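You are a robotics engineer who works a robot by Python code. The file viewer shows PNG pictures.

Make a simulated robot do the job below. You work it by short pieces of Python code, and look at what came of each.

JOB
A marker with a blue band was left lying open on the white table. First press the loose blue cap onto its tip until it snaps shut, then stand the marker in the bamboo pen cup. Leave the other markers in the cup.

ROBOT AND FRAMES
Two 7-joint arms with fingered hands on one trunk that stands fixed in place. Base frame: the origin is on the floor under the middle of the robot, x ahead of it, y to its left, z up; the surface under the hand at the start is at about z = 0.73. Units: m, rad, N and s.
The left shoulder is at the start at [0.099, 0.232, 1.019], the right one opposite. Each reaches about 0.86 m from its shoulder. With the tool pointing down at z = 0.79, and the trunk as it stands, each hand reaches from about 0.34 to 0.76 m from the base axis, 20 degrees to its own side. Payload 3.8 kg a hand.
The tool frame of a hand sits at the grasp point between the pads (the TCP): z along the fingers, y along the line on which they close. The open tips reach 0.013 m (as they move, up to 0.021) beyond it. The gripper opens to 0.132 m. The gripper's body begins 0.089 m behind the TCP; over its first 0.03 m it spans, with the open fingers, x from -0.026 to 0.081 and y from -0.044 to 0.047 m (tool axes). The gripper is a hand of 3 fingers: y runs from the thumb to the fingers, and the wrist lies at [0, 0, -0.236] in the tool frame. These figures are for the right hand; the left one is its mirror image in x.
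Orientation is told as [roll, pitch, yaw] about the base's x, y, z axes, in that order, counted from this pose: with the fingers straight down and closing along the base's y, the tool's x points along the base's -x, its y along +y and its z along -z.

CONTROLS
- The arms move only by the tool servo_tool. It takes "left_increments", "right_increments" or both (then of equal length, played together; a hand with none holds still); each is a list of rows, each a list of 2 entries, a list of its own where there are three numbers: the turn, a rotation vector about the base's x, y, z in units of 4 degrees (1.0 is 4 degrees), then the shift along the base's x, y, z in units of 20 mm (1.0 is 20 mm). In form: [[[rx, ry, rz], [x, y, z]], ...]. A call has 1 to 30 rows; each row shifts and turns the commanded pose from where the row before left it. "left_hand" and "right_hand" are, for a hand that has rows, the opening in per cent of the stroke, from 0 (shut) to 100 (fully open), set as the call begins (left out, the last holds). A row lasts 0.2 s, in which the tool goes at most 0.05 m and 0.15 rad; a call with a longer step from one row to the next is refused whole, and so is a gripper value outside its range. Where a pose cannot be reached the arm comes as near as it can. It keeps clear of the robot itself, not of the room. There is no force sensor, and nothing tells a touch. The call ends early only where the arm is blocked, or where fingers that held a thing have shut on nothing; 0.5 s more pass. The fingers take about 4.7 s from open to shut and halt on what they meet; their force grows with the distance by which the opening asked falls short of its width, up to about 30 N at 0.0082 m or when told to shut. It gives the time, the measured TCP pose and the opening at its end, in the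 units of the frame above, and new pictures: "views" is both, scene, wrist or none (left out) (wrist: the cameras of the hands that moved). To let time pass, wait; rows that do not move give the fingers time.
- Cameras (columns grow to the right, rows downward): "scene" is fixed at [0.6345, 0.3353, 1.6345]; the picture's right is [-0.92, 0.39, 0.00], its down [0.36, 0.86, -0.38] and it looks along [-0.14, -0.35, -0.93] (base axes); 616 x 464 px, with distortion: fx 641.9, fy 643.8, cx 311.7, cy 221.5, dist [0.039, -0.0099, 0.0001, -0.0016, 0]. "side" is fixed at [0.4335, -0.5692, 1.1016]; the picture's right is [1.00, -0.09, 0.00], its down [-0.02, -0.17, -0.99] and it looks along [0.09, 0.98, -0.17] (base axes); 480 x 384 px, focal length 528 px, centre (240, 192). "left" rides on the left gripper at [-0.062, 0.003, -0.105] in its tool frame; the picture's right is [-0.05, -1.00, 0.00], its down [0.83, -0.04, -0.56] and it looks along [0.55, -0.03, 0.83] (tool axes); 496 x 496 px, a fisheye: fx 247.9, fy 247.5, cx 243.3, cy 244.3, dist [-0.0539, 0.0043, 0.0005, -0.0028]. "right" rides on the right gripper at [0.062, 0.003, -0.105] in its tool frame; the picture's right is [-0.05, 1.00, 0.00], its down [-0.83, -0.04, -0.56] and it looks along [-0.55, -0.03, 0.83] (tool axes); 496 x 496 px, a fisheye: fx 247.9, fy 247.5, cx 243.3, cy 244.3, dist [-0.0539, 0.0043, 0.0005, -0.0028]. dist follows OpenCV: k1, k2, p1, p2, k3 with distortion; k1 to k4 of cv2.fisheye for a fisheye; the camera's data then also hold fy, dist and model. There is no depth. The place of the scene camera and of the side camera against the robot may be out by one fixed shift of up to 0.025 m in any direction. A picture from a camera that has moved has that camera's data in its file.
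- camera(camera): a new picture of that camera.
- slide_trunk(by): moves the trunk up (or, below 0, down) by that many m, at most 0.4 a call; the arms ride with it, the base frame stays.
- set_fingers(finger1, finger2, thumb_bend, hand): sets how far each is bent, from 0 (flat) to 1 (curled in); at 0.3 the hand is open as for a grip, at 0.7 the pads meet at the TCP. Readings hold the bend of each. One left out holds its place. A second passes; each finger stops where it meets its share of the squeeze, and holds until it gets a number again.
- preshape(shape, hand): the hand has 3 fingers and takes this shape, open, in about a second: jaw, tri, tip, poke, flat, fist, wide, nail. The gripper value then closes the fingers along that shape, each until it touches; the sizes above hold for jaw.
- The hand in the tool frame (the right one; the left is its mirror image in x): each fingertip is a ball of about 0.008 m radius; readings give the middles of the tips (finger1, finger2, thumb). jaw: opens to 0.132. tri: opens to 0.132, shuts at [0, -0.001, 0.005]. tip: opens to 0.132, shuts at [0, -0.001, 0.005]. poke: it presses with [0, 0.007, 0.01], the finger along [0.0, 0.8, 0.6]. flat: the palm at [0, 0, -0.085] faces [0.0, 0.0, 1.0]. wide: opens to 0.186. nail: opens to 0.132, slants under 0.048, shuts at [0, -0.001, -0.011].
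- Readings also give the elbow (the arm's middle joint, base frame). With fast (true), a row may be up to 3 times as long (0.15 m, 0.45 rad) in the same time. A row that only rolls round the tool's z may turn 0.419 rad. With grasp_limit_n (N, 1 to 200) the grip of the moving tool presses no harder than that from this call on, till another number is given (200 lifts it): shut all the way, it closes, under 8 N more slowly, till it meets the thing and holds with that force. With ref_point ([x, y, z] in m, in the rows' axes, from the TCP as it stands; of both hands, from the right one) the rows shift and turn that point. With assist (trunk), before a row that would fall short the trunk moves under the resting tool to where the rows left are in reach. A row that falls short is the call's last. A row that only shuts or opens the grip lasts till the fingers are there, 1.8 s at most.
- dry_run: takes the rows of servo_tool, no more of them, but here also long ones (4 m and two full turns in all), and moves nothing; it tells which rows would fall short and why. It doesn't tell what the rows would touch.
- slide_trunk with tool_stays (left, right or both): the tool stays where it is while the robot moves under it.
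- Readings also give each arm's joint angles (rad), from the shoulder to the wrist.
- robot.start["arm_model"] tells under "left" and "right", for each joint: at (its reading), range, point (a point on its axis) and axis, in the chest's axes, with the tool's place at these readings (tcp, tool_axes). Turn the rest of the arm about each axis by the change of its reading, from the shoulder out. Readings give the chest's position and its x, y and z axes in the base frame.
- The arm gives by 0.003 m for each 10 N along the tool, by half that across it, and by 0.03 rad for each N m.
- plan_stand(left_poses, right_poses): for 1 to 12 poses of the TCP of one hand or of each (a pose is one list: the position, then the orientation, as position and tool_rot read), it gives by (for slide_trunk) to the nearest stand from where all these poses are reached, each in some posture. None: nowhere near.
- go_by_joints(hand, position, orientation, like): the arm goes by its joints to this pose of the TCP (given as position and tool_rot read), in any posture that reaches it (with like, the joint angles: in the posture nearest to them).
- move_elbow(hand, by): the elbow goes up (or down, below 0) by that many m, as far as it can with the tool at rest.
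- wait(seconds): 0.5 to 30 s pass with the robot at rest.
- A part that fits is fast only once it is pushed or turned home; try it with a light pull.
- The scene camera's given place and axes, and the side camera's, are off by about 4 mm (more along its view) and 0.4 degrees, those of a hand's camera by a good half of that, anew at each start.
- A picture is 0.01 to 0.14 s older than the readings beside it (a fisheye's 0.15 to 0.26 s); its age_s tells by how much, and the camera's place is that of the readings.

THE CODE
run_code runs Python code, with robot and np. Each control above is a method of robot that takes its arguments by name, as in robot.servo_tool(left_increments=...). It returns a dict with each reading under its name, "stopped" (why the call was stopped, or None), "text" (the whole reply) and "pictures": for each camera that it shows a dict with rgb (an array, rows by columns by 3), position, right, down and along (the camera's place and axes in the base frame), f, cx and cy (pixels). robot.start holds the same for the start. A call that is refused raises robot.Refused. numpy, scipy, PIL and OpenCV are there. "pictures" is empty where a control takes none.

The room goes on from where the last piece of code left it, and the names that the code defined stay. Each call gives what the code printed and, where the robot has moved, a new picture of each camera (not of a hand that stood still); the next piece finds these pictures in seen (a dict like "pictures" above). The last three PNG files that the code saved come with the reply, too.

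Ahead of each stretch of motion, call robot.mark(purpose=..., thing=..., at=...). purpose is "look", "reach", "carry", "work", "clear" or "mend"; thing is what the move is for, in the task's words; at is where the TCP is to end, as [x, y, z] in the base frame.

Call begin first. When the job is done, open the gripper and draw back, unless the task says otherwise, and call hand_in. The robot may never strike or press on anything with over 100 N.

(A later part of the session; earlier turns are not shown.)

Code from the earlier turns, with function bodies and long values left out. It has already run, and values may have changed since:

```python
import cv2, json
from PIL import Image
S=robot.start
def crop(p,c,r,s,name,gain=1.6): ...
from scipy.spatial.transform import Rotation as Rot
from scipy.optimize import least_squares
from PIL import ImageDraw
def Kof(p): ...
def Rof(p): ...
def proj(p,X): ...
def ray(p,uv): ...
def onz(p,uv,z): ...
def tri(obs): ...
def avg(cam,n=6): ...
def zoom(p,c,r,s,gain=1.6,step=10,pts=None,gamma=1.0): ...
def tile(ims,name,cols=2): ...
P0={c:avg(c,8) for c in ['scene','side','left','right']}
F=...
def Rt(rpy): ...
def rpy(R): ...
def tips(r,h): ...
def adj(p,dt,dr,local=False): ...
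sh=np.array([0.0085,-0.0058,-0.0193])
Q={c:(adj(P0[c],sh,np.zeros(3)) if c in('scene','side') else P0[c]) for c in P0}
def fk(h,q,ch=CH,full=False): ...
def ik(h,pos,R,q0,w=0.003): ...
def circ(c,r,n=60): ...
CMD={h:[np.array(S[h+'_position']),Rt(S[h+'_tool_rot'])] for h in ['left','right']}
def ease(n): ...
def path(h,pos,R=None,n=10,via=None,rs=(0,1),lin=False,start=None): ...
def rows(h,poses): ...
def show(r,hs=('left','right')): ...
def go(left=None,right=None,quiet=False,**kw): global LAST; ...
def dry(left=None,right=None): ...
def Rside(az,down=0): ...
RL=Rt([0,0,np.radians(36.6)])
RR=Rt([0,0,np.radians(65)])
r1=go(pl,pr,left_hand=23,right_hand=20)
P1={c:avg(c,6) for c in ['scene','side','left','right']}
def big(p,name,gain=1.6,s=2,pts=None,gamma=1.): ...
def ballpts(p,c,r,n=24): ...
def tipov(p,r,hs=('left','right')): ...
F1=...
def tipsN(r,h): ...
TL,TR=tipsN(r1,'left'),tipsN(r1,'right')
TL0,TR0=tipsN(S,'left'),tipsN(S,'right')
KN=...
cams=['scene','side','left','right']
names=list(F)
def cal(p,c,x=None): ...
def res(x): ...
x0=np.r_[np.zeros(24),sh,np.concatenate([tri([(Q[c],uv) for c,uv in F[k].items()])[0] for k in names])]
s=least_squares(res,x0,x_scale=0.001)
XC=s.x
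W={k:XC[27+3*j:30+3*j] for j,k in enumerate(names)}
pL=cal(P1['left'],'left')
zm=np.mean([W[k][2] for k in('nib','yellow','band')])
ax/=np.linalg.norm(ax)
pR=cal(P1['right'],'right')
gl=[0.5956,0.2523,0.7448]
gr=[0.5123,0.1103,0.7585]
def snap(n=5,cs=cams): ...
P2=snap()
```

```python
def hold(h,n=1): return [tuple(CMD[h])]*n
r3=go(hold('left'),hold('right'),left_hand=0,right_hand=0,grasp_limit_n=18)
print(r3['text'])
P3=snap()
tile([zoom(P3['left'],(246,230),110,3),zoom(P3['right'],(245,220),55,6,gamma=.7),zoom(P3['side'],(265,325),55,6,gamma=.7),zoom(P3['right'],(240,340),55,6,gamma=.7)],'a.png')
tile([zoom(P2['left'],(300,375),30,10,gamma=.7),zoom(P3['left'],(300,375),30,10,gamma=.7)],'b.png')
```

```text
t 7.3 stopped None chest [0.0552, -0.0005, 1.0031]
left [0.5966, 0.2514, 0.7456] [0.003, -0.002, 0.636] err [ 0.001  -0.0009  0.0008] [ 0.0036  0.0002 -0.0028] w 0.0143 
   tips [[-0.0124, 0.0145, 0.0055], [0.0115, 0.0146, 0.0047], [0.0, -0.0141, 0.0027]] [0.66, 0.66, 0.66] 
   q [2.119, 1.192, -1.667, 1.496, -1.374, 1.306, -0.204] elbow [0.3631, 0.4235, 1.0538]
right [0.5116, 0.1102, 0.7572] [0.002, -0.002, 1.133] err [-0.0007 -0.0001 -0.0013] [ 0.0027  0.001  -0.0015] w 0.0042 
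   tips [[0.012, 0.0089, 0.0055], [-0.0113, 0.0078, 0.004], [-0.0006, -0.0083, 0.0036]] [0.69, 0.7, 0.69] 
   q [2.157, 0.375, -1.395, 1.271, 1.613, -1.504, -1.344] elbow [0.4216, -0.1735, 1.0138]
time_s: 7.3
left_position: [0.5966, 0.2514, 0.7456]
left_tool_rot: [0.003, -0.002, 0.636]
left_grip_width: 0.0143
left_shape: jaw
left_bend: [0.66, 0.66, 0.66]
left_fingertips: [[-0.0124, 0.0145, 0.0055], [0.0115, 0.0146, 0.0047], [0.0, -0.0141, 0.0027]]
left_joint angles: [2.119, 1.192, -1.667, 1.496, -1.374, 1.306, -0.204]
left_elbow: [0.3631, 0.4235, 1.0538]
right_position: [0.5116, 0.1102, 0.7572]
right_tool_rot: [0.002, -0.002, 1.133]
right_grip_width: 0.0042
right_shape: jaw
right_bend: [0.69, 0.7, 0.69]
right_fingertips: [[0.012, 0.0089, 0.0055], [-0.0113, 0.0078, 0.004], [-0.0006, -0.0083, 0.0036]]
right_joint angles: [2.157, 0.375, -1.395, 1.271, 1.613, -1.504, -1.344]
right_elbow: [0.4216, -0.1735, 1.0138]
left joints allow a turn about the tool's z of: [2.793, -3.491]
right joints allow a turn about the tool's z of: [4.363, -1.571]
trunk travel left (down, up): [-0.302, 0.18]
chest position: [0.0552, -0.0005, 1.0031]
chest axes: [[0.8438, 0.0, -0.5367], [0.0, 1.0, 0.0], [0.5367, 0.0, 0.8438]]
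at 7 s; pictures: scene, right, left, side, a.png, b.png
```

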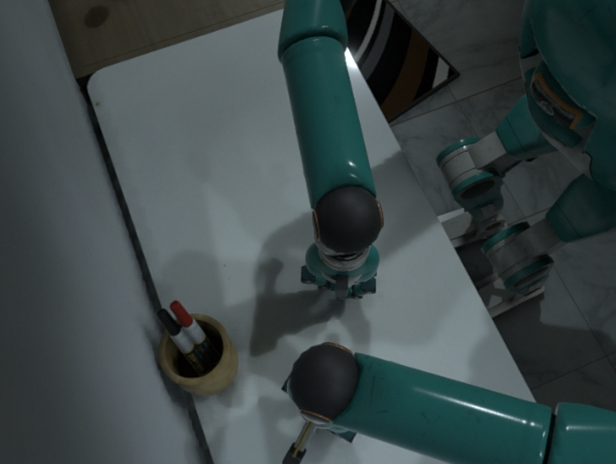

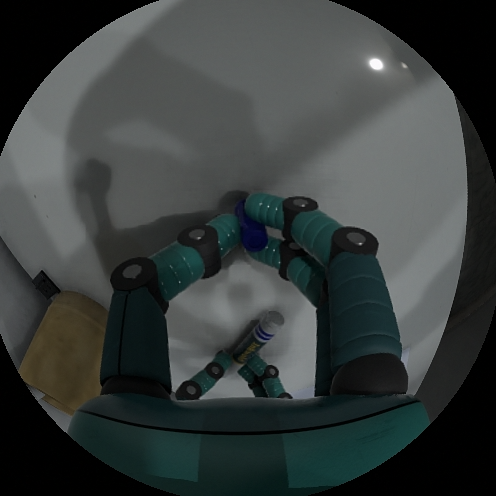

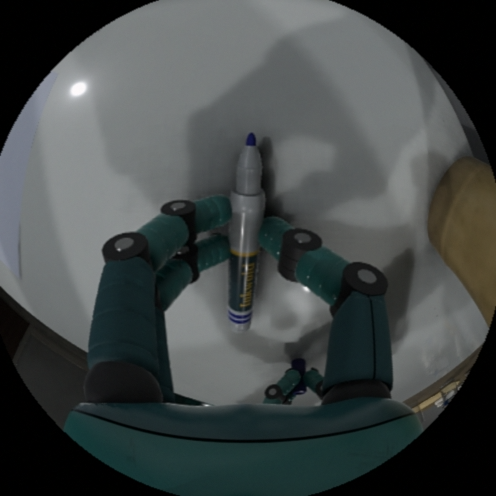

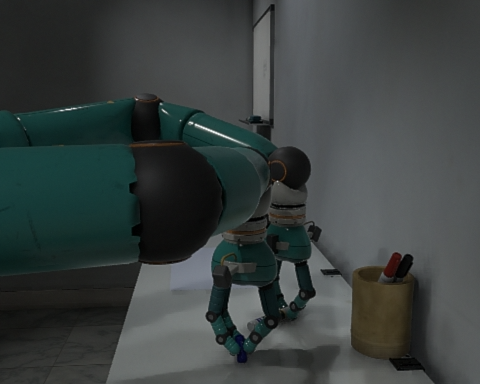

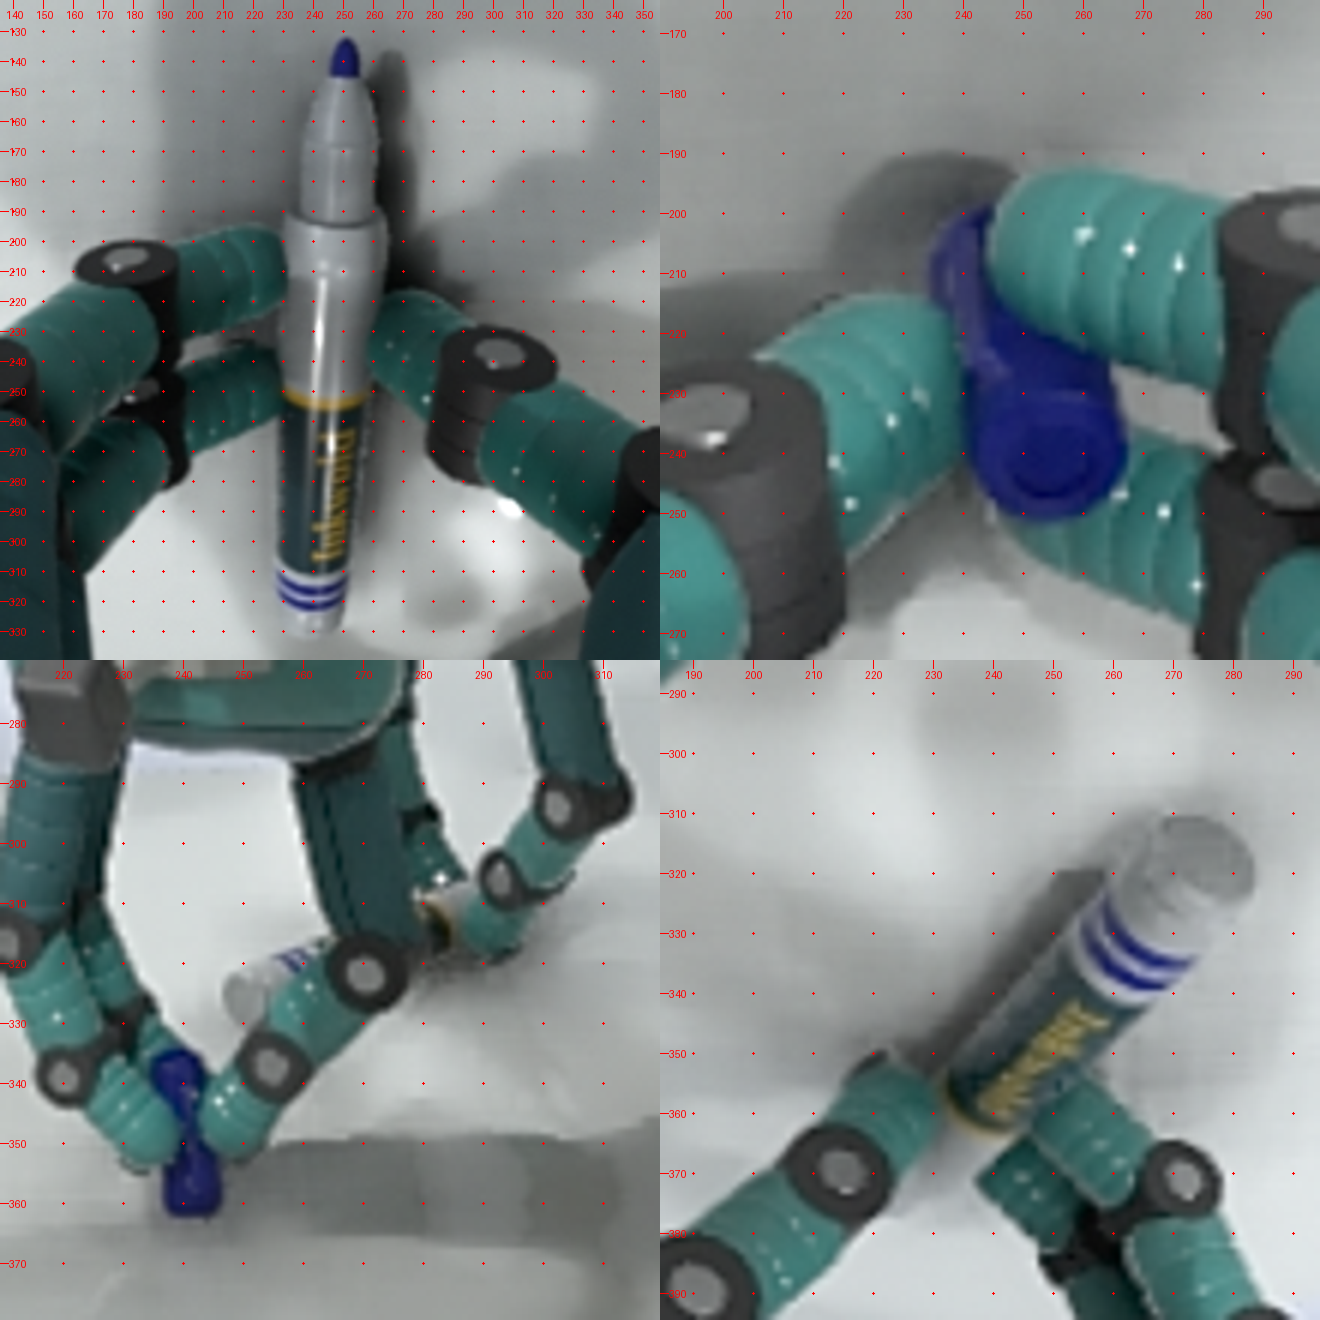

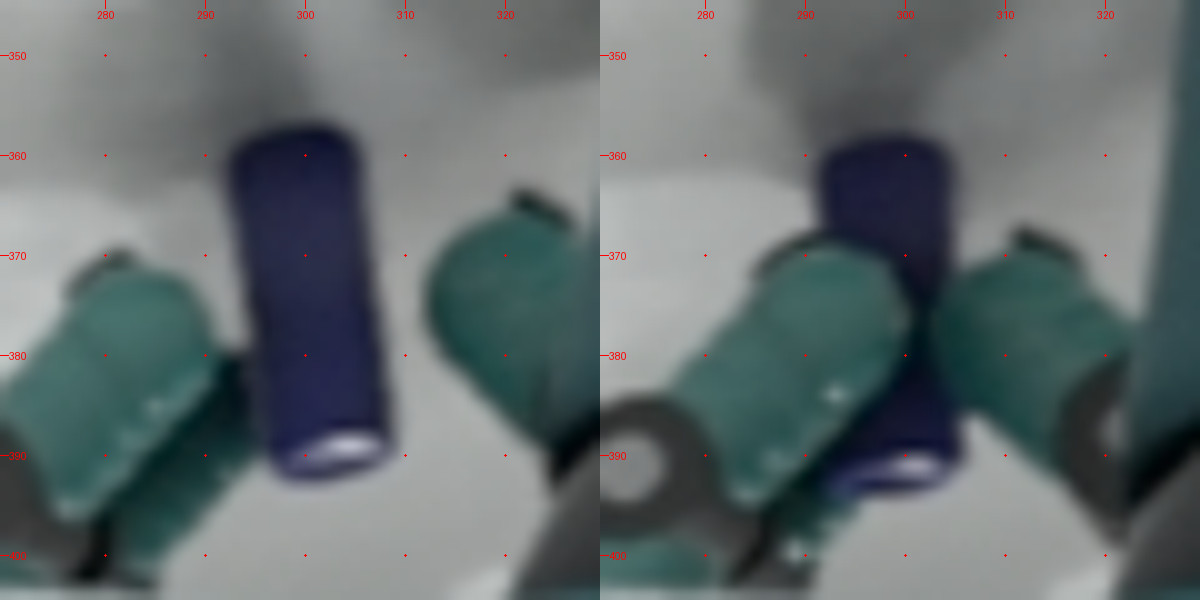

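```python
RL2=Rside(-35)
AXY=np.array([0.530,0.125])
pL2=np.r_[AXY,0.817]-0.0045*RL2[:,2]
# lean right tool so that the cap (top displaced to +y tool) hangs vertical
RR2=RR@Rot.from_rotvec([-np.radians(4.3),0,0]).as_matrix()
capdir=np.array([0,np.sin(np.radians(4.3)),-np.cos(np.radians(4.3))]);print('cap up',RR2@capdir)
mouth_t=np.array([0,0.003,0.0265])
pR2=np.r_[AXY,0.882]-RR2@mouth_t
pl=path('left',pL2,RL2,26,via=[[0.596,0.252,0.83],[0.565,0.20,0.825]],rs=(0.04,0.93))
pr=path('right',pR2,RR2,17,via=[[0.5123,0.1103,0.84]],rs=(0.1,1));pr+= [pr[-1]]*9
for (p,R),(q,Rq) in zip(pl,pr):
    b=p+R@[0.08,0,0.0045];t=p+R@[-0.051,0,0.0045];cam=p+R@[-0.07,0,-0.105]
    segR=np.array([q-Rq[:,2]*s for s in np.linspace(-0.027,0.236,20)]);segL=np.array([p-R[:,2]*s for s in np.linspace(0.04,0.236,20)])
    print(b,'nib-mouth',round(np.linalg.norm(t-q-Rq@mouth_t),3),'cam',round(np.linalg.norm(segR-cam,axis=1).min(),3),'hand',round(np.linalg.norm(segR[5:,None]-segL[None],axis=2).min(),3),'wrist',segL[-1])
dry(pl,pr)
```

```text
cap up [-0.  0.  1.]
[0.5314 0.2046 0.7412] nib-mouth 0.213 cam 0.231 hand 0.165 wrist [0.5956 0.2523 0.9817]
[0.5314 0.2046 0.744 ] nib-mouth 0.213 cam 0.231 hand 0.165 wrist [0.5956 0.2523 0.9845]
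[0.5313 0.2044 0.7483] nib-mouth 0.213 cam 0.23 hand 0.164 wrist [0.5955 0.2521 0.9888]
[0.5304 0.2053 0.752 ] nib-mouth 0.212 cam 0.227 hand 0.16 wrist [0.5878 0.2517 0.9944]
[0.529  0.2068 0.7549] nib-mouth 0.21 cam 0.221 hand 0.153 wrist [0.5737 0.2513 1.0004]
[0.5275 0.2083 0.7577] nib-mouth 0.207 cam 0.214 hand 0.147 wrist [0.5568 0.251  1.0058]
[0.526  0.2095 0.7601] nib-mouth 0.203 cam 0.205 hand 0.142 wrist [0.5375 0.251  1.0099]
[0.5246 0.2103 0.7618] nib-mouth 0.196 cam 0.194 hand 0.139 wrist [0.5161 0.2515 1.0117]
[0.5235 0.2105 0.7626] nib-mouth 0.188 cam 0.182 hand 0.135 wrist [0.4934 0.2524 1.0107]
[0.5229 0.2098 0.7624] nib-mouth 0.178 cam 0.169 hand 0.131 wrist [0.4701 0.2538 1.0063]
[0.5227 0.2081 0.7613] nib-mouth 0.166 cam 0.155 hand 0.128 wrist [0.4469 0.2558 0.9984]
[0.523  0.2053 0.7593] nib-mouth 0.152 cam 0.143 hand 0.128 wrist [0.4248 0.2583 0.9869]
[0.5238 0.2014 0.7567] nib-mouth 0.138 cam 0.132 hand 0.13 wrist [0.4044 0.2612 0.9721]
[0.5251 0.1963 0.7538] nib-mouth 0.122 cam 0.123 hand 0.134 wrist [0.3865 0.2643 0.9548]
[0.5268 0.1902 0.7507] nib-mouth 0.106 cam 0.117 hand 0.137 wrist [0.3715 0.2674 0.9356]
[0.5287 0.1832 0.7477] nib-mouth 0.09 cam 0.113 hand 0.139 wrist [0.3596 0.2703 0.9153]
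[0.5307 0.1755 0.745 ] nib-mouth 0.075 cam 0.112 hand 0.14 wrist [0.3509 0.2728 0.8948]
[0.5326 0.1673 0.7428] nib-mouth 0.061 cam 0.112 hand 0.14 wrist [0.345  0.2749 0.875 ]
[0.5344 0.1591 0.741 ] nib-mouth 0.047 cam 0.113 hand 0.14 wrist [0.3417 0.2763 0.8565]
[0.536  0.1511 0.7397] nib-mouth 0.035 cam 0.114 hand 0.141 wrist [0.3404 0.2773 0.84  ]
[0.5374 0.1437 0.7389] nib-mouth 0.025 cam 0.115 hand 0.143 wrist [0.3405 0.2778 0.8256]
[0.5366 0.1372 0.7383] nib-mouth 0.019 cam 0.115 hand 0.143 wrist [0.3396 0.2752 0.8183]
[0.5337 0.132  0.7378] nib-mouth 0.015 cam 0.114 hand 0.143 wrist [0.3367 0.2699 0.8178]
[0.5317 0.1281 0.7373] nib-mouth 0.014 cam 0.113 hand 0.143 wrist [0.3347 0.2661 0.8173]
[0.5304 0.1258 0.7371] nib-mouth 0.014 cam 0.113 hand 0.143 wrist [0.3334 0.2637 0.8171]
[0.53  0.125 0.737] nib-mouth 0.014 cam 0.113 hand 0.143 wrist [0.333  0.2629 0.817 ]
left_increments max step 0.13001895483076406 0.010897023827941449
right_increments max step 0.007694069636230702 0.014012117690418841
every row is in reach
left fingertips at the last pose, as now bent (base frame): [[0.539, 0.136, 0.829], [0.539, 0.136, 0.805], [0.521, 0.114, 0.817]]
right fingertips at the last pose, as now bent (base frame): [[0.52, 0.116, 0.903], [0.532, 0.137, 0.904], [0.541, 0.119, 0.904]]
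at 7 s; pictures: scene, side
```

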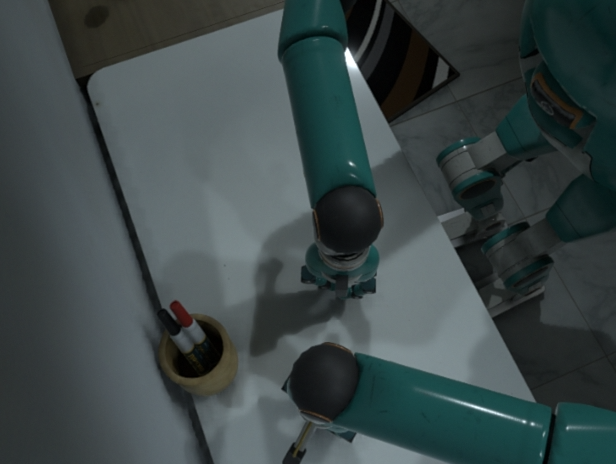

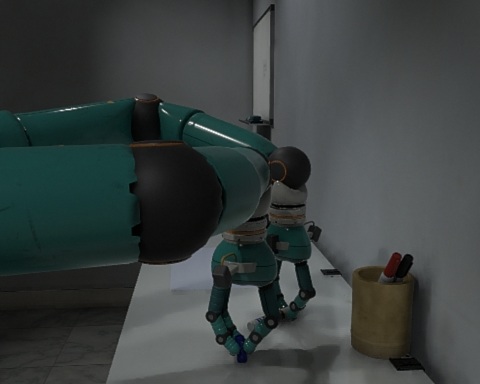

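```python
pL2=np.r_[AXY,0.821]-0.0045*RL2[:,2]
pR2=np.r_[AXY,0.887]-RR2@mouth_t
pl=path('left',pL2,RL2,26,via=[[0.596,0.252,0.83],[0.565,0.20,0.83]],rs=(0.04,0.93))
pr=path('right',pR2,RR2,17,via=[[0.5123,0.1103,0.84]],rs=(0.1,1));pr+= [pr[-1]]*9
robot.mark(purpose='carry',thing='marker with the blue band, tip up under the blue cap',at=[float(a) for a in pL2])
r4=go(pl,pr)
P4=snap()
tile([zoom(P4['left'],(250,130),110,3,gamma=.7),zoom(P4['right'],(245,190),82,4,gamma=.7),zoom(P4['side'],(255,285),82,4,gamma=.7),zoom(P4['scene'],(330,290),82,4,gamma=.7)],'a.png')
```

```text
t 13.6 stopped None chest [0.0556, 0.0002, 1.0038]
left [0.5263, 0.1263, 0.821] [-1.158, -1.566, 0.55] err [-0.     -0.0013  0.    ] [-0.0025  0.0041  0.0029] w 0.0142 
   tips [[-0.0124, 0.0145, 0.0055], [0.0115, 0.0146, 0.0047], [0.0, -0.0141, 0.0027]] [0.66, 0.66, 0.66] 
   q [0.468, 0.709, -0.161, 2.314, -2.738, 0.4, -1.307] elbow [0.106, 0.4342, 0.7316]
right [0.5341, 0.1209, 0.9118] [0.075, -0.003, 1.138] err [-0.0004 -0.002  -0.0014] [ 0.0027 -0.0013  0.0035] w 0.0037 
   tips [[0.0118, 0.0084, 0.0051], [-0.0128, 0.0081, 0.0048], [0.0003, -0.007, 0.0023]] [0.7, 0.71, 0.7] 
   q [2.393, 0.316, -1.264, 0.916, 1.799, -1.749, -1.552] elbow [0.4022, -0.1398, 1.0891]
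at 14 s; pictures: scene, right, left, side, a.png
```

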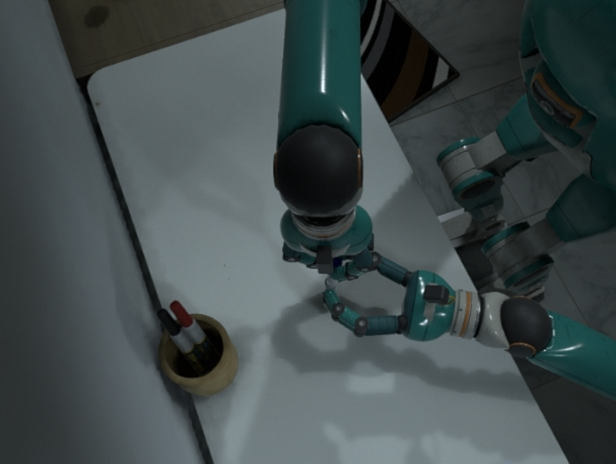

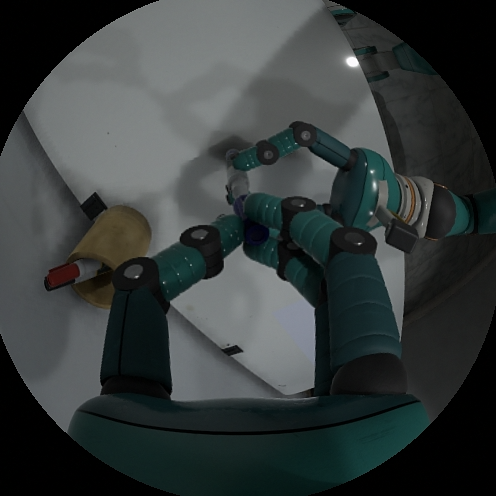

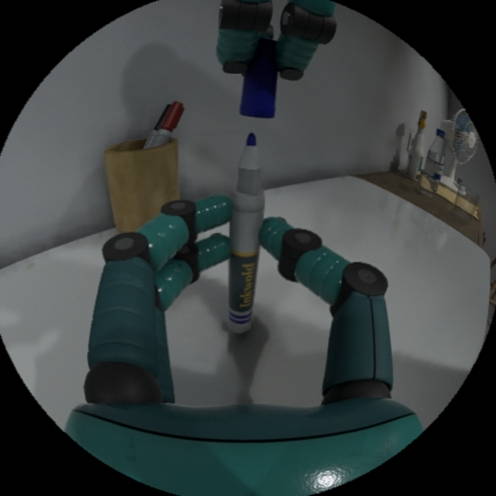

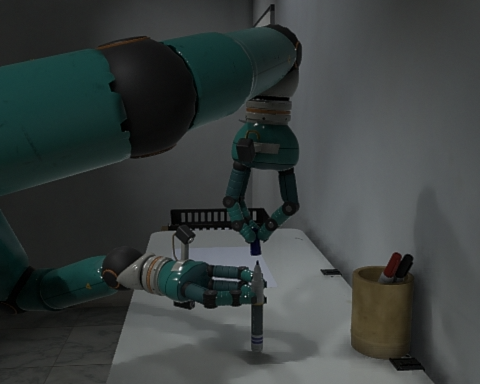

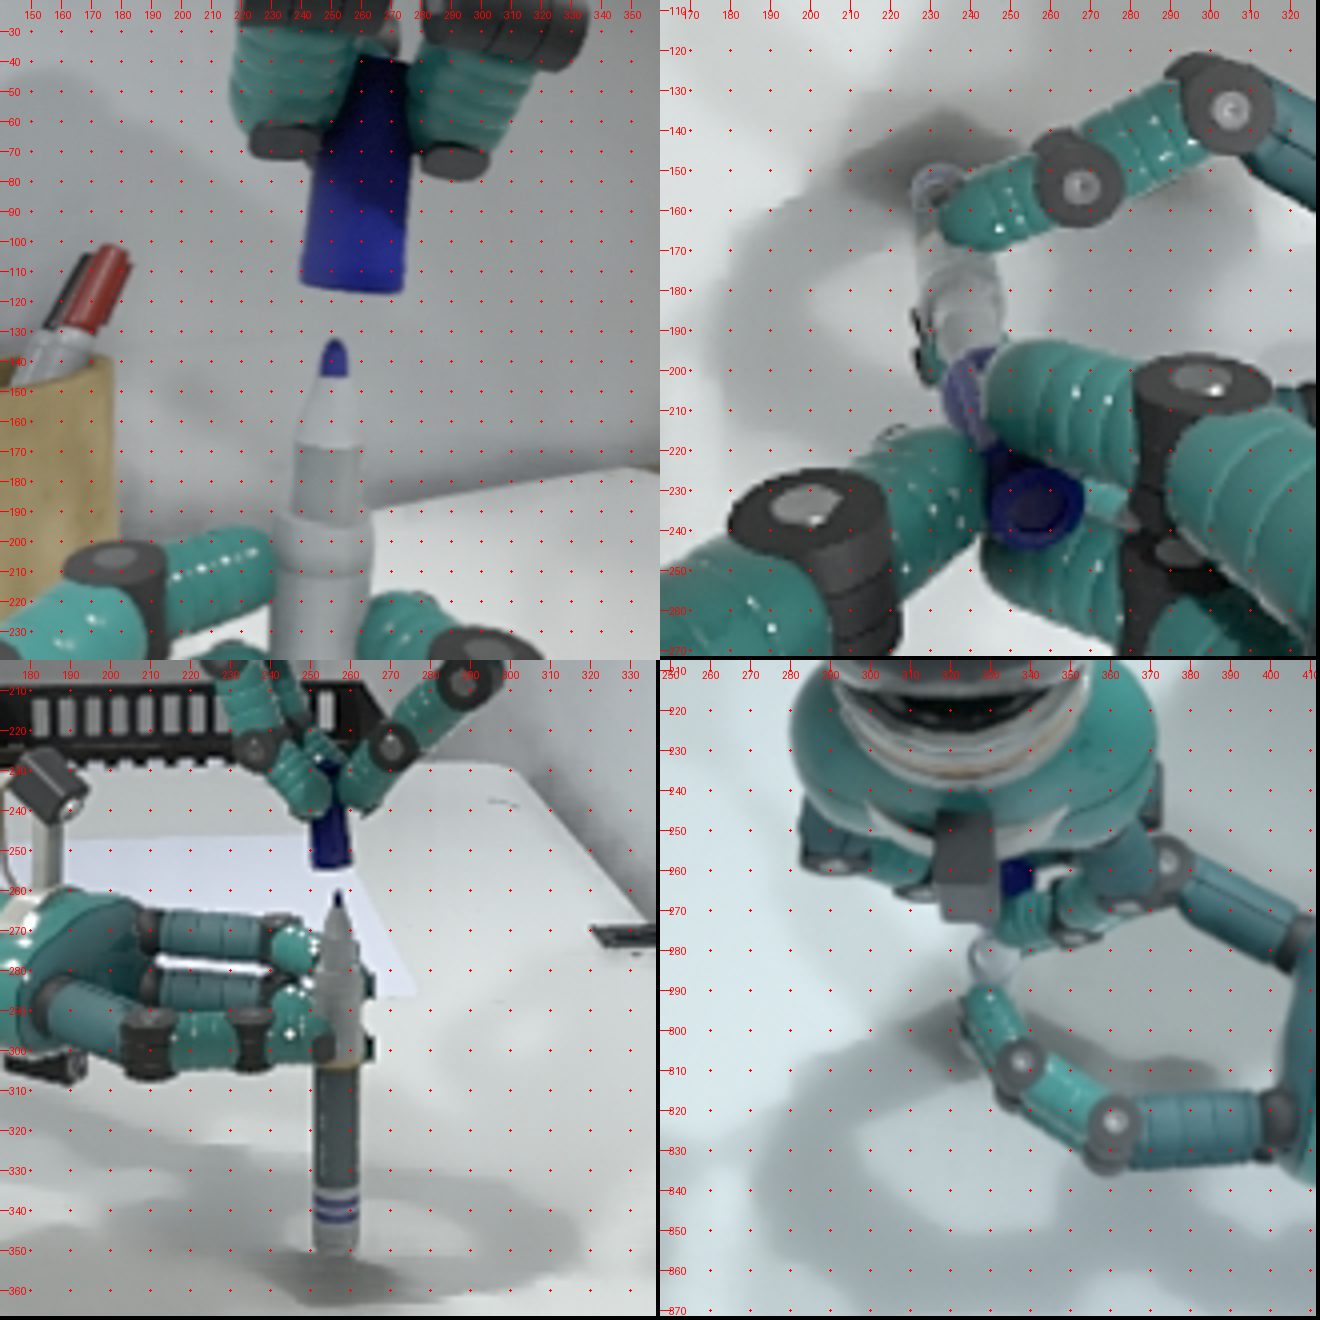

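```python
from scipy.ndimage import map_coordinates
def rectify(p,c,hw=0.02,z0=0.84,z1=0.925,res=0.0001,u=None):
    d=np.r_[c[:2],0]-np.r_[p['position'][:2],0];d/=np.linalg.norm(d)
    if u is None:u=np.array([d[1],-d[0],0])
    a=np.arange(-hw,hw,res);z=np.arange(z1,z0,-res)
    X=np.r_[c[:2],0][None,None]+a[None,:,None]*u+z[:,None,None]*np.array([0,0,1.])
    q=dict(p)
    if p.get('model') is None:
        cc_=(X.reshape(-1,3)-p['position'])@Rof(p).T;uv=cc_[:,:2]/cc_[:,2:]*p['f']+[p['cx'],p['cy']]
    else: uv=proj(p,X.reshape(-1,3))
    uv=uv.reshape(len(z),len(a),2).astype(np.float32)
    return cv2.remap(p['rgb'].astype(np.float32),uv[...,0],uv[...,1],cv2.INTER_CUBIC),a,z,u
def rectim(p,c,**k):
    im,a,z,u=rectify(p,c,**k);I=Image.fromarray((np.clip(im*1.6/255,0,1)**.7*255).astype(np.uint8));d=ImageDraw.Draw(I)
    res=a[1]-a[0]
    for zz in np.arange(np.ceil(z[-1]/0.005)*0.005,z[0],0.005):
        Y=(z[0]-zz)/res;d.text((0,Y-5),'%.3f'%zz,fill='red')
        for aa in np.arange(-0.015,0.0151,0.005):
            X=(aa-a[0])/res;d.ellipse([X-1,Y-1,X+1,Y+1],fill='red' if abs(aa)>1e-6 else 'yellow')
    return I
def capedges(p,c,zs):
    im,a,z,u=rectify(p,c);out=[]
    for zz in zs:
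        i=np.argmin(abs(z-zz));g=im[i-3:i+4,:,1].mean(0);dg=np.gradient(cv2.GaussianBlur(g[None],(0,0),3)[0])
        m=np.where(abs(a)<0.0135)[0];l=m[np.argmin(dg[m])];r=m[np.argmax(dg[m])];out.append((zz,(a[l]+a[r])/2*1000,(a[r]-a[l])*1000))
    return np.array(out),u
P5=snap(2,['left','side'])
for PP in (P4,P5):
  for c in ['left','side']:
    e,u=capedges(PP[c],AXY,[0.867,0.868,0.869,0.883,0.885,0.887,0.889,0.891,0.893,0.895]);print(c,u,'\n',e.T)
tile([rectim(P4['left'],AXY),rectim(P5['left'],AXY),rectim(P4['side'],AXY)],'a.png',3)
print(robot.camera(camera='left')['text'])
```

```text
left [-0.6052 -0.7961  0.    ] 
 [[ 0.867  0.868  0.869  0.883  0.885  0.887  0.889  0.891  0.893  0.895]
 [ 0.25   0.25   0.25   1.9    1.95   1.95   2.05   2.     2.1    2.15 ]
 [ 4.1    3.9    3.7   15.2   14.5   14.3   14.3   14.2   14.2   14.1  ]]
side [ 0.9926 -0.1214  0.    ] 
 [[ 0.867  0.868  0.869  0.883  0.885  0.887  0.889  0.891  0.893  0.895]
 [ 1.95   2.     2.05  -0.5   -0.7   -0.75  -0.85  -1.05  -1.2   -3.35 ]
 [ 3.1    3.     2.7   14.6   14.    14.1   14.1   13.7   13.4   16.7  ]]
left [-0.6052 -0.7961  0.    ] 
 [[ 0.867  0.868  0.869  0.883  0.885  0.887  0.889  0.891  0.893  0.895]
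 [ 0.25   0.25   0.2    1.9    1.95   1.95   2.05   2.     2.1    2.15 ]
 [ 4.1    3.9    3.6   15.2   14.5   14.3   14.3   14.2   14.2   14.1  ]]
side [ 0.9926 -0.1214  0.    ] 
 [[ 0.867  0.868  0.869  0.883  0.885  0.887  0.889  0.891  0.893  0.895]
 [ 1.95   2.     2.05  -0.5   -0.7   -0.75  -0.85  -1.    -1.2   -3.35 ]
 [ 3.1    3.     2.7   14.6   14.    14.1   14.1   13.8   13.4   16.7  ]]
taken
at 14 s; pictures: a.png
```

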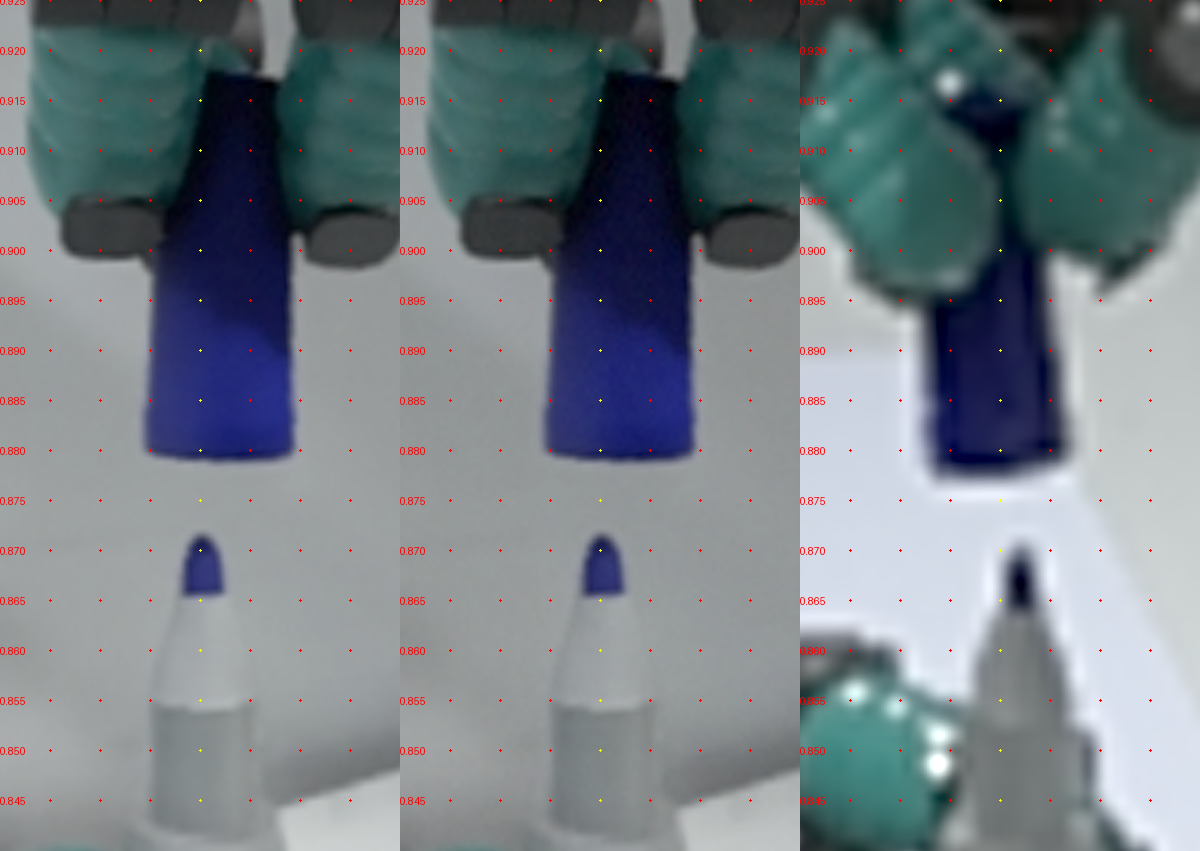

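```python
up=np.array([-0.068,0.020,1]);up/=np.linalg.norm(up)
dR=Rot.from_rotvec(np.cross(up,[0,0,1])).as_matrix()
p,R=CMD['right'];m=np.array([0.5296,0.123,0.8795]);off=np.array(r4['right_position'])-m
tgt=p+(dR@off-off)+[0.0023,0.0002,-0.0195]
via=tgt.copy();via[2]=p[2]-0.004
pr=path('right',tgt,dR@R,6,via=[via],rs=(0,.8))
robot.mark(purpose='work',thing='blue cap, pressed onto the marker tip',at=[float(a) for a in tgt+[0,0,-0.022]])
r6=go(right=pr)
P6=snap(4)
for c in ['left','side']:
    e,u=capedges(P6[c],AXY,np.arange(0.862,0.878,0.002));print(c,u,'\n',e.T)
tile([rectim(P6['left'],AXY,z0=.82,z1=.905),rectim(P6['side'],AXY,z0=.82,z1=.905),zoom(P6['right'],(248,215),40,5,gamma=.7)],'a.png',3)
```

```text
t 15.1 stopped None chest [0.0556, 0.0003, 1.0038]
right [0.538, 0.1215, 0.8924] [0.142, 0.011, 1.137] err [-0.001  -0.001  -0.0009] [-0.0016 -0.0025  0.0022] w 0.0037 
   tips [[0.0118, 0.0084, 0.0051], [-0.0128, 0.0081, 0.0048], [0.0003, -0.007, 0.0023]] [0.7, 0.71, 0.7] 
   q [2.351, 0.284, -1.253, 0.827, 1.812, -1.758, -1.614] elbow [0.4045, -0.1331, 1.0748]
left [-0.6056 -0.7958  0.    ] 
 [[ 0.862  0.864  0.866  0.868  0.87   0.872  0.874  0.876  0.878]
 [-0.15  -0.15  -0.2   -0.25  -0.25  -0.2   -0.25  -0.2   -0.25 ]
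 [13.3   14.7   14.8   14.1   14.1   14.    13.7   13.8   13.7  ]]
side [ 0.9926 -0.1214  0.    ] 
 [[ 0.862  0.864  0.866  0.868  0.87   0.872  0.874  0.876  0.878]
 [ 2.65   2.5    2.65   2.65   2.65   2.6    2.65  11.3   11.25 ]
 [14.7   14.2   13.1   13.1   12.9   13.    12.9   -4.4   -4.5  ]]
at 15 s; pictures: scene, right, left, side, a.png
```

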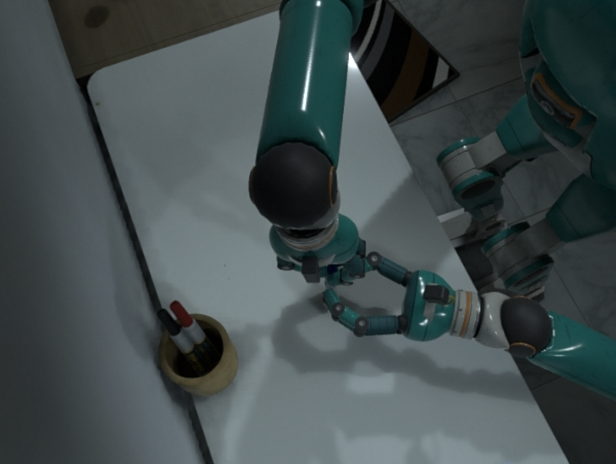

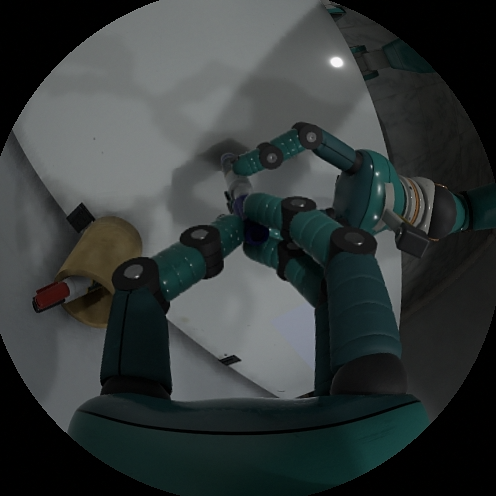

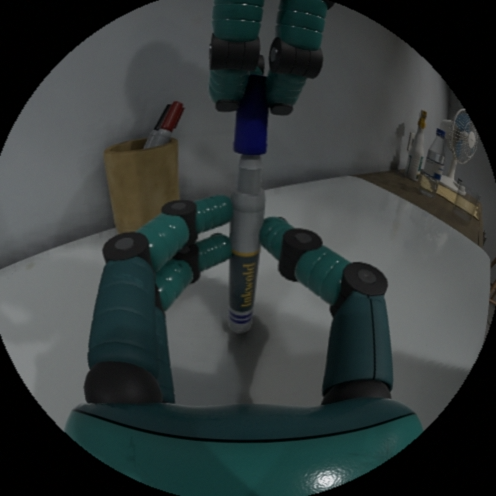

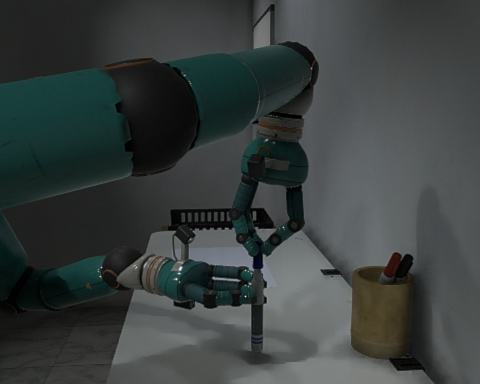

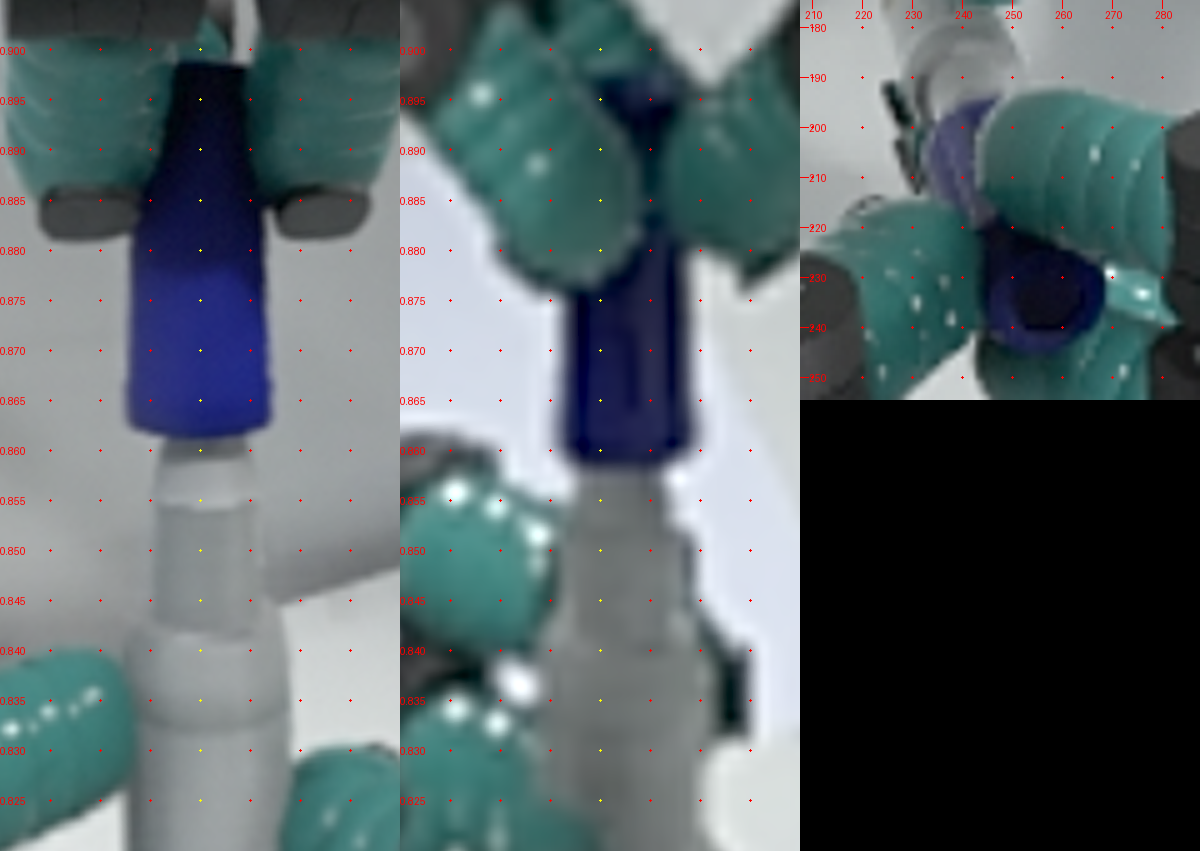

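```python
p,R=CMD['right']
tgt=p+[-0.0006,-0.0003,-0.0245]
robot.mark(purpose='work',thing='blue cap, pressed onto the marker tip',at=[float(a) for a in tgt])
r7=go(right=path('right',tgt,R,9,via=[p+[-0.0006,-0.0003,-0.012]]));show(r7,['left'])
P7=snap(4)
tile([rectim(P7['left'],AXY,z0=.80,z1=.885),rectim(P7['side'],AXY,z0=.80,z1=.885),zoom(P7['right'],(248,215),40,5,gamma=.7)],'a.png',3)
tile([zoom(P6['left'],(248,215),120,3,gamma=.7),zoom(P7['left'],(248,215),120,3,gamma=.7)],'b.png')
```

```text
t 17.4 stopped None chest [0.0555, 0.0002, 1.0039]
right [0.5376, 0.1213, 0.87] [0.141, 0.01, 1.137] err [-0.0008 -0.0009  0.0012] [-0.0011 -0.0038  0.0022] w 0.0046 
   tips [[0.0115, 0.0082, 0.0042], [-0.0118, 0.006, 0.0025], [-0.0005, -0.004, 0.0014]] [0.7, 0.71, 0.7] 
   q [2.309, 0.295, -1.257, 0.876, 1.789, -1.723, -1.593] elbow [0.4057, -0.1385, 1.061]
t 17.4 stopped None chest [0.0555, 0.0002, 1.0039]
left [0.527, 0.1273, 0.8222] [-1.685, -1.567, 1.075] err [ 0.0007 -0.0003  0.0012] [-0.0033  0.0018  0.0009] w 0.013 
   tips [[-0.0124, 0.0145, 0.0055], [0.0117, 0.011, 0.004], [0.0, -0.013, 0.0029]] [0.67, 0.68, 0.66] 
   q [0.468, 0.71, -0.161, 2.316, -2.738, 0.4, -1.307] elbow [0.105, 0.4343, 0.731]
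at 17 s; pictures: scene, right, left, side, a.png, b.png
```

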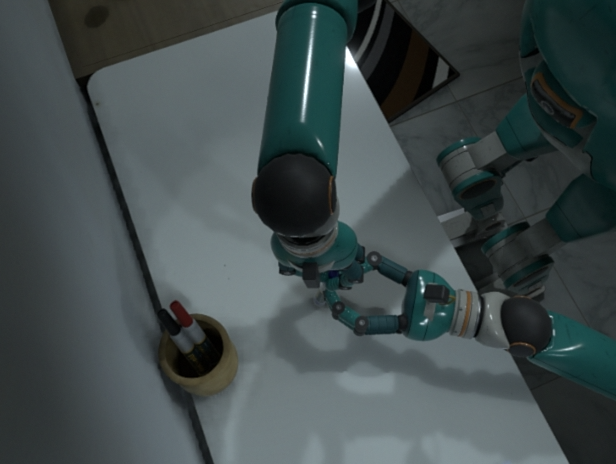

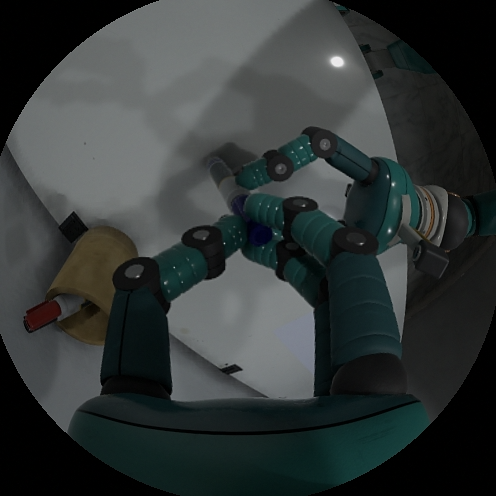

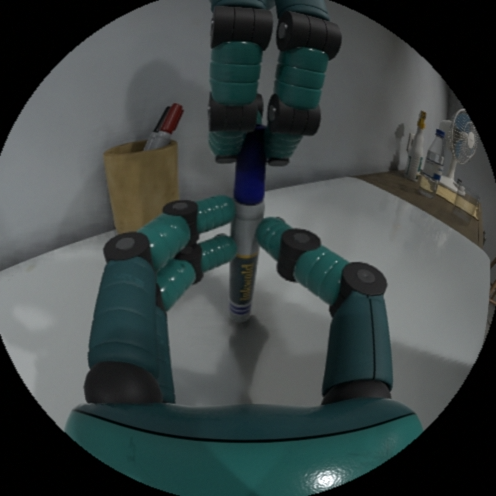

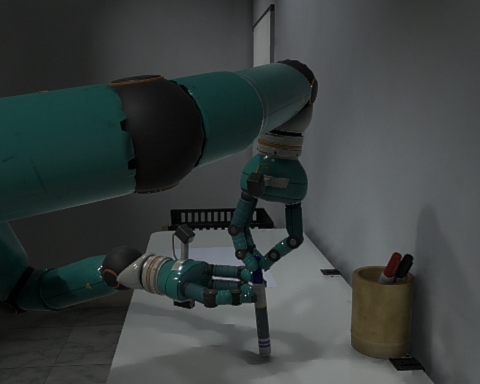

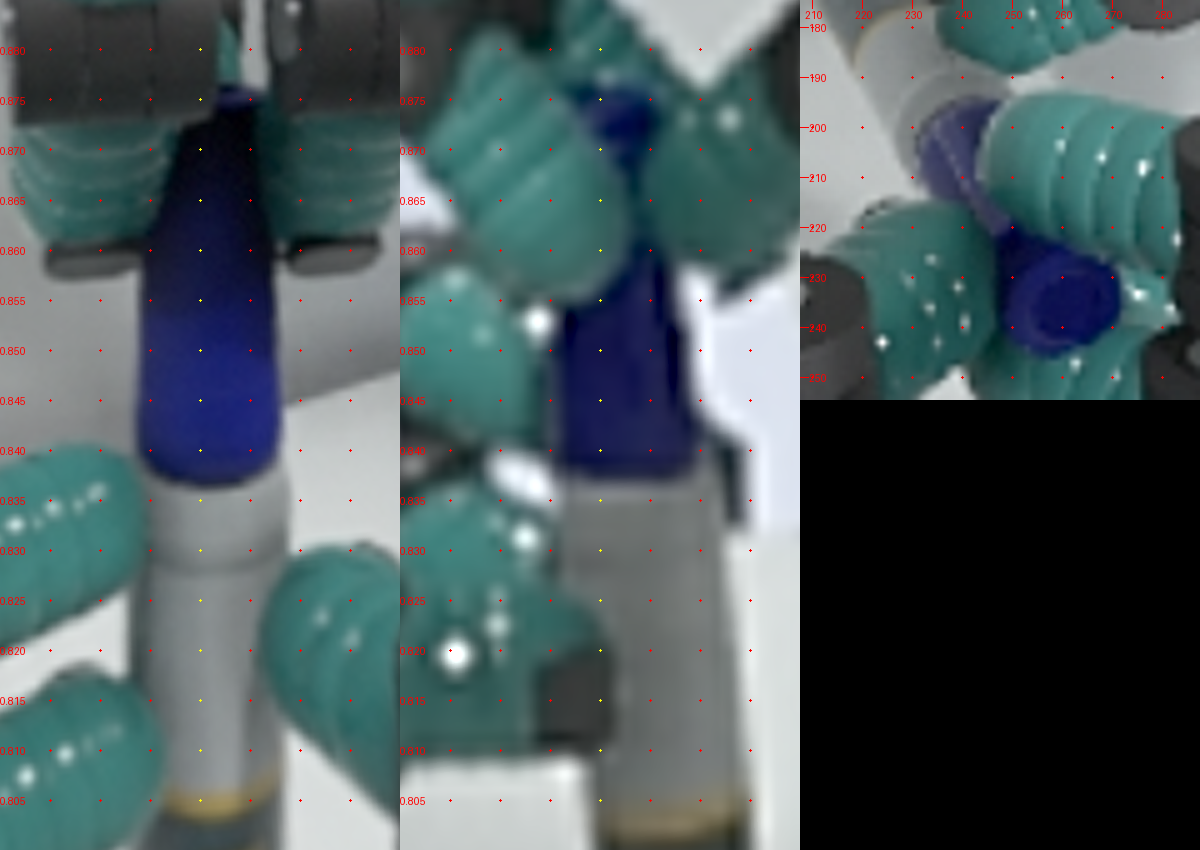

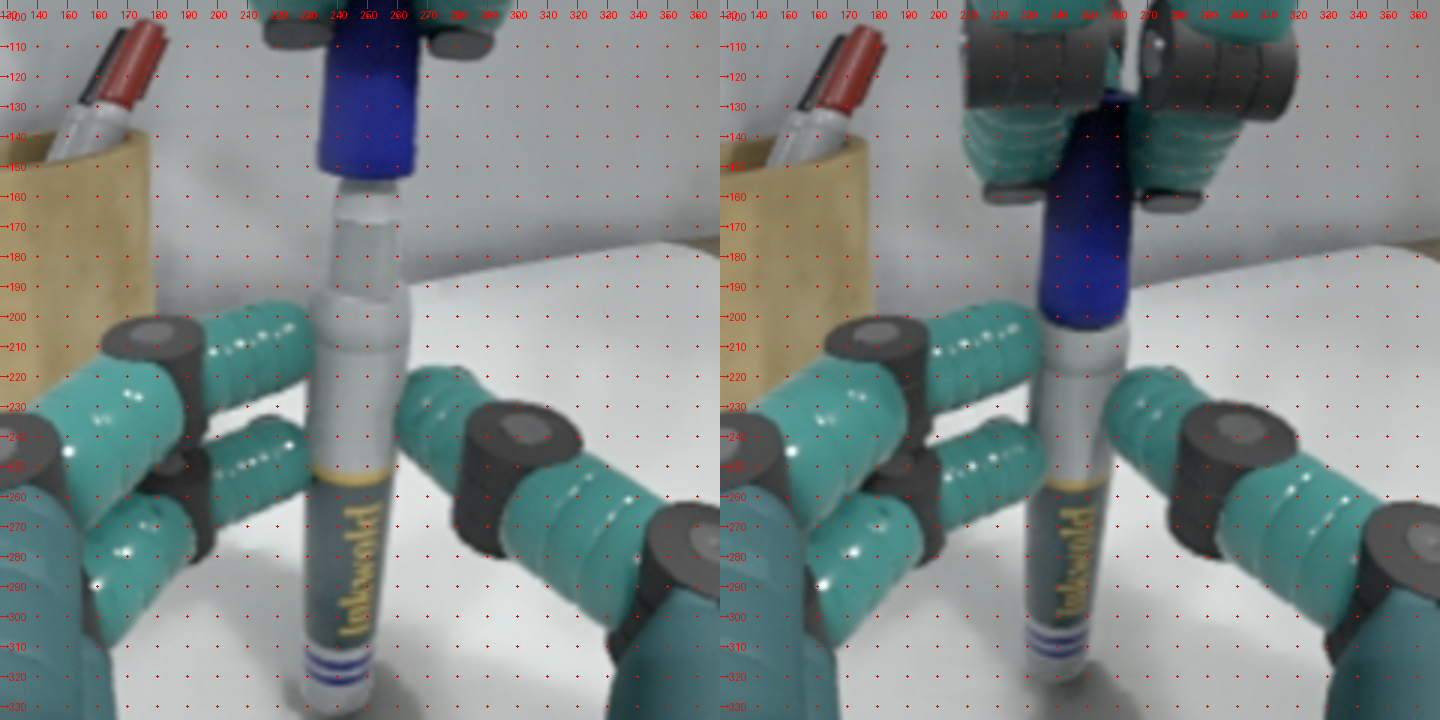

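```python
tile([zoom(P6['side'],(258,305),60,6,gamma=.7),zoom(P7['side'],(258,305),60,6,gamma=.7)],'a.png')
tile([zoom(P7['left'],(248,190),40,8,gamma=.7),zoom(P7['left'],(243,290),40,8,gamma=.7),zoom(P7['right'],(235,200),53,6,gamma=.7),zoom(P7['scene'],(332,290),40,8,gamma=.7)],'b.png')
```

```text
at 17 s; pictures: a.png, b.png
```

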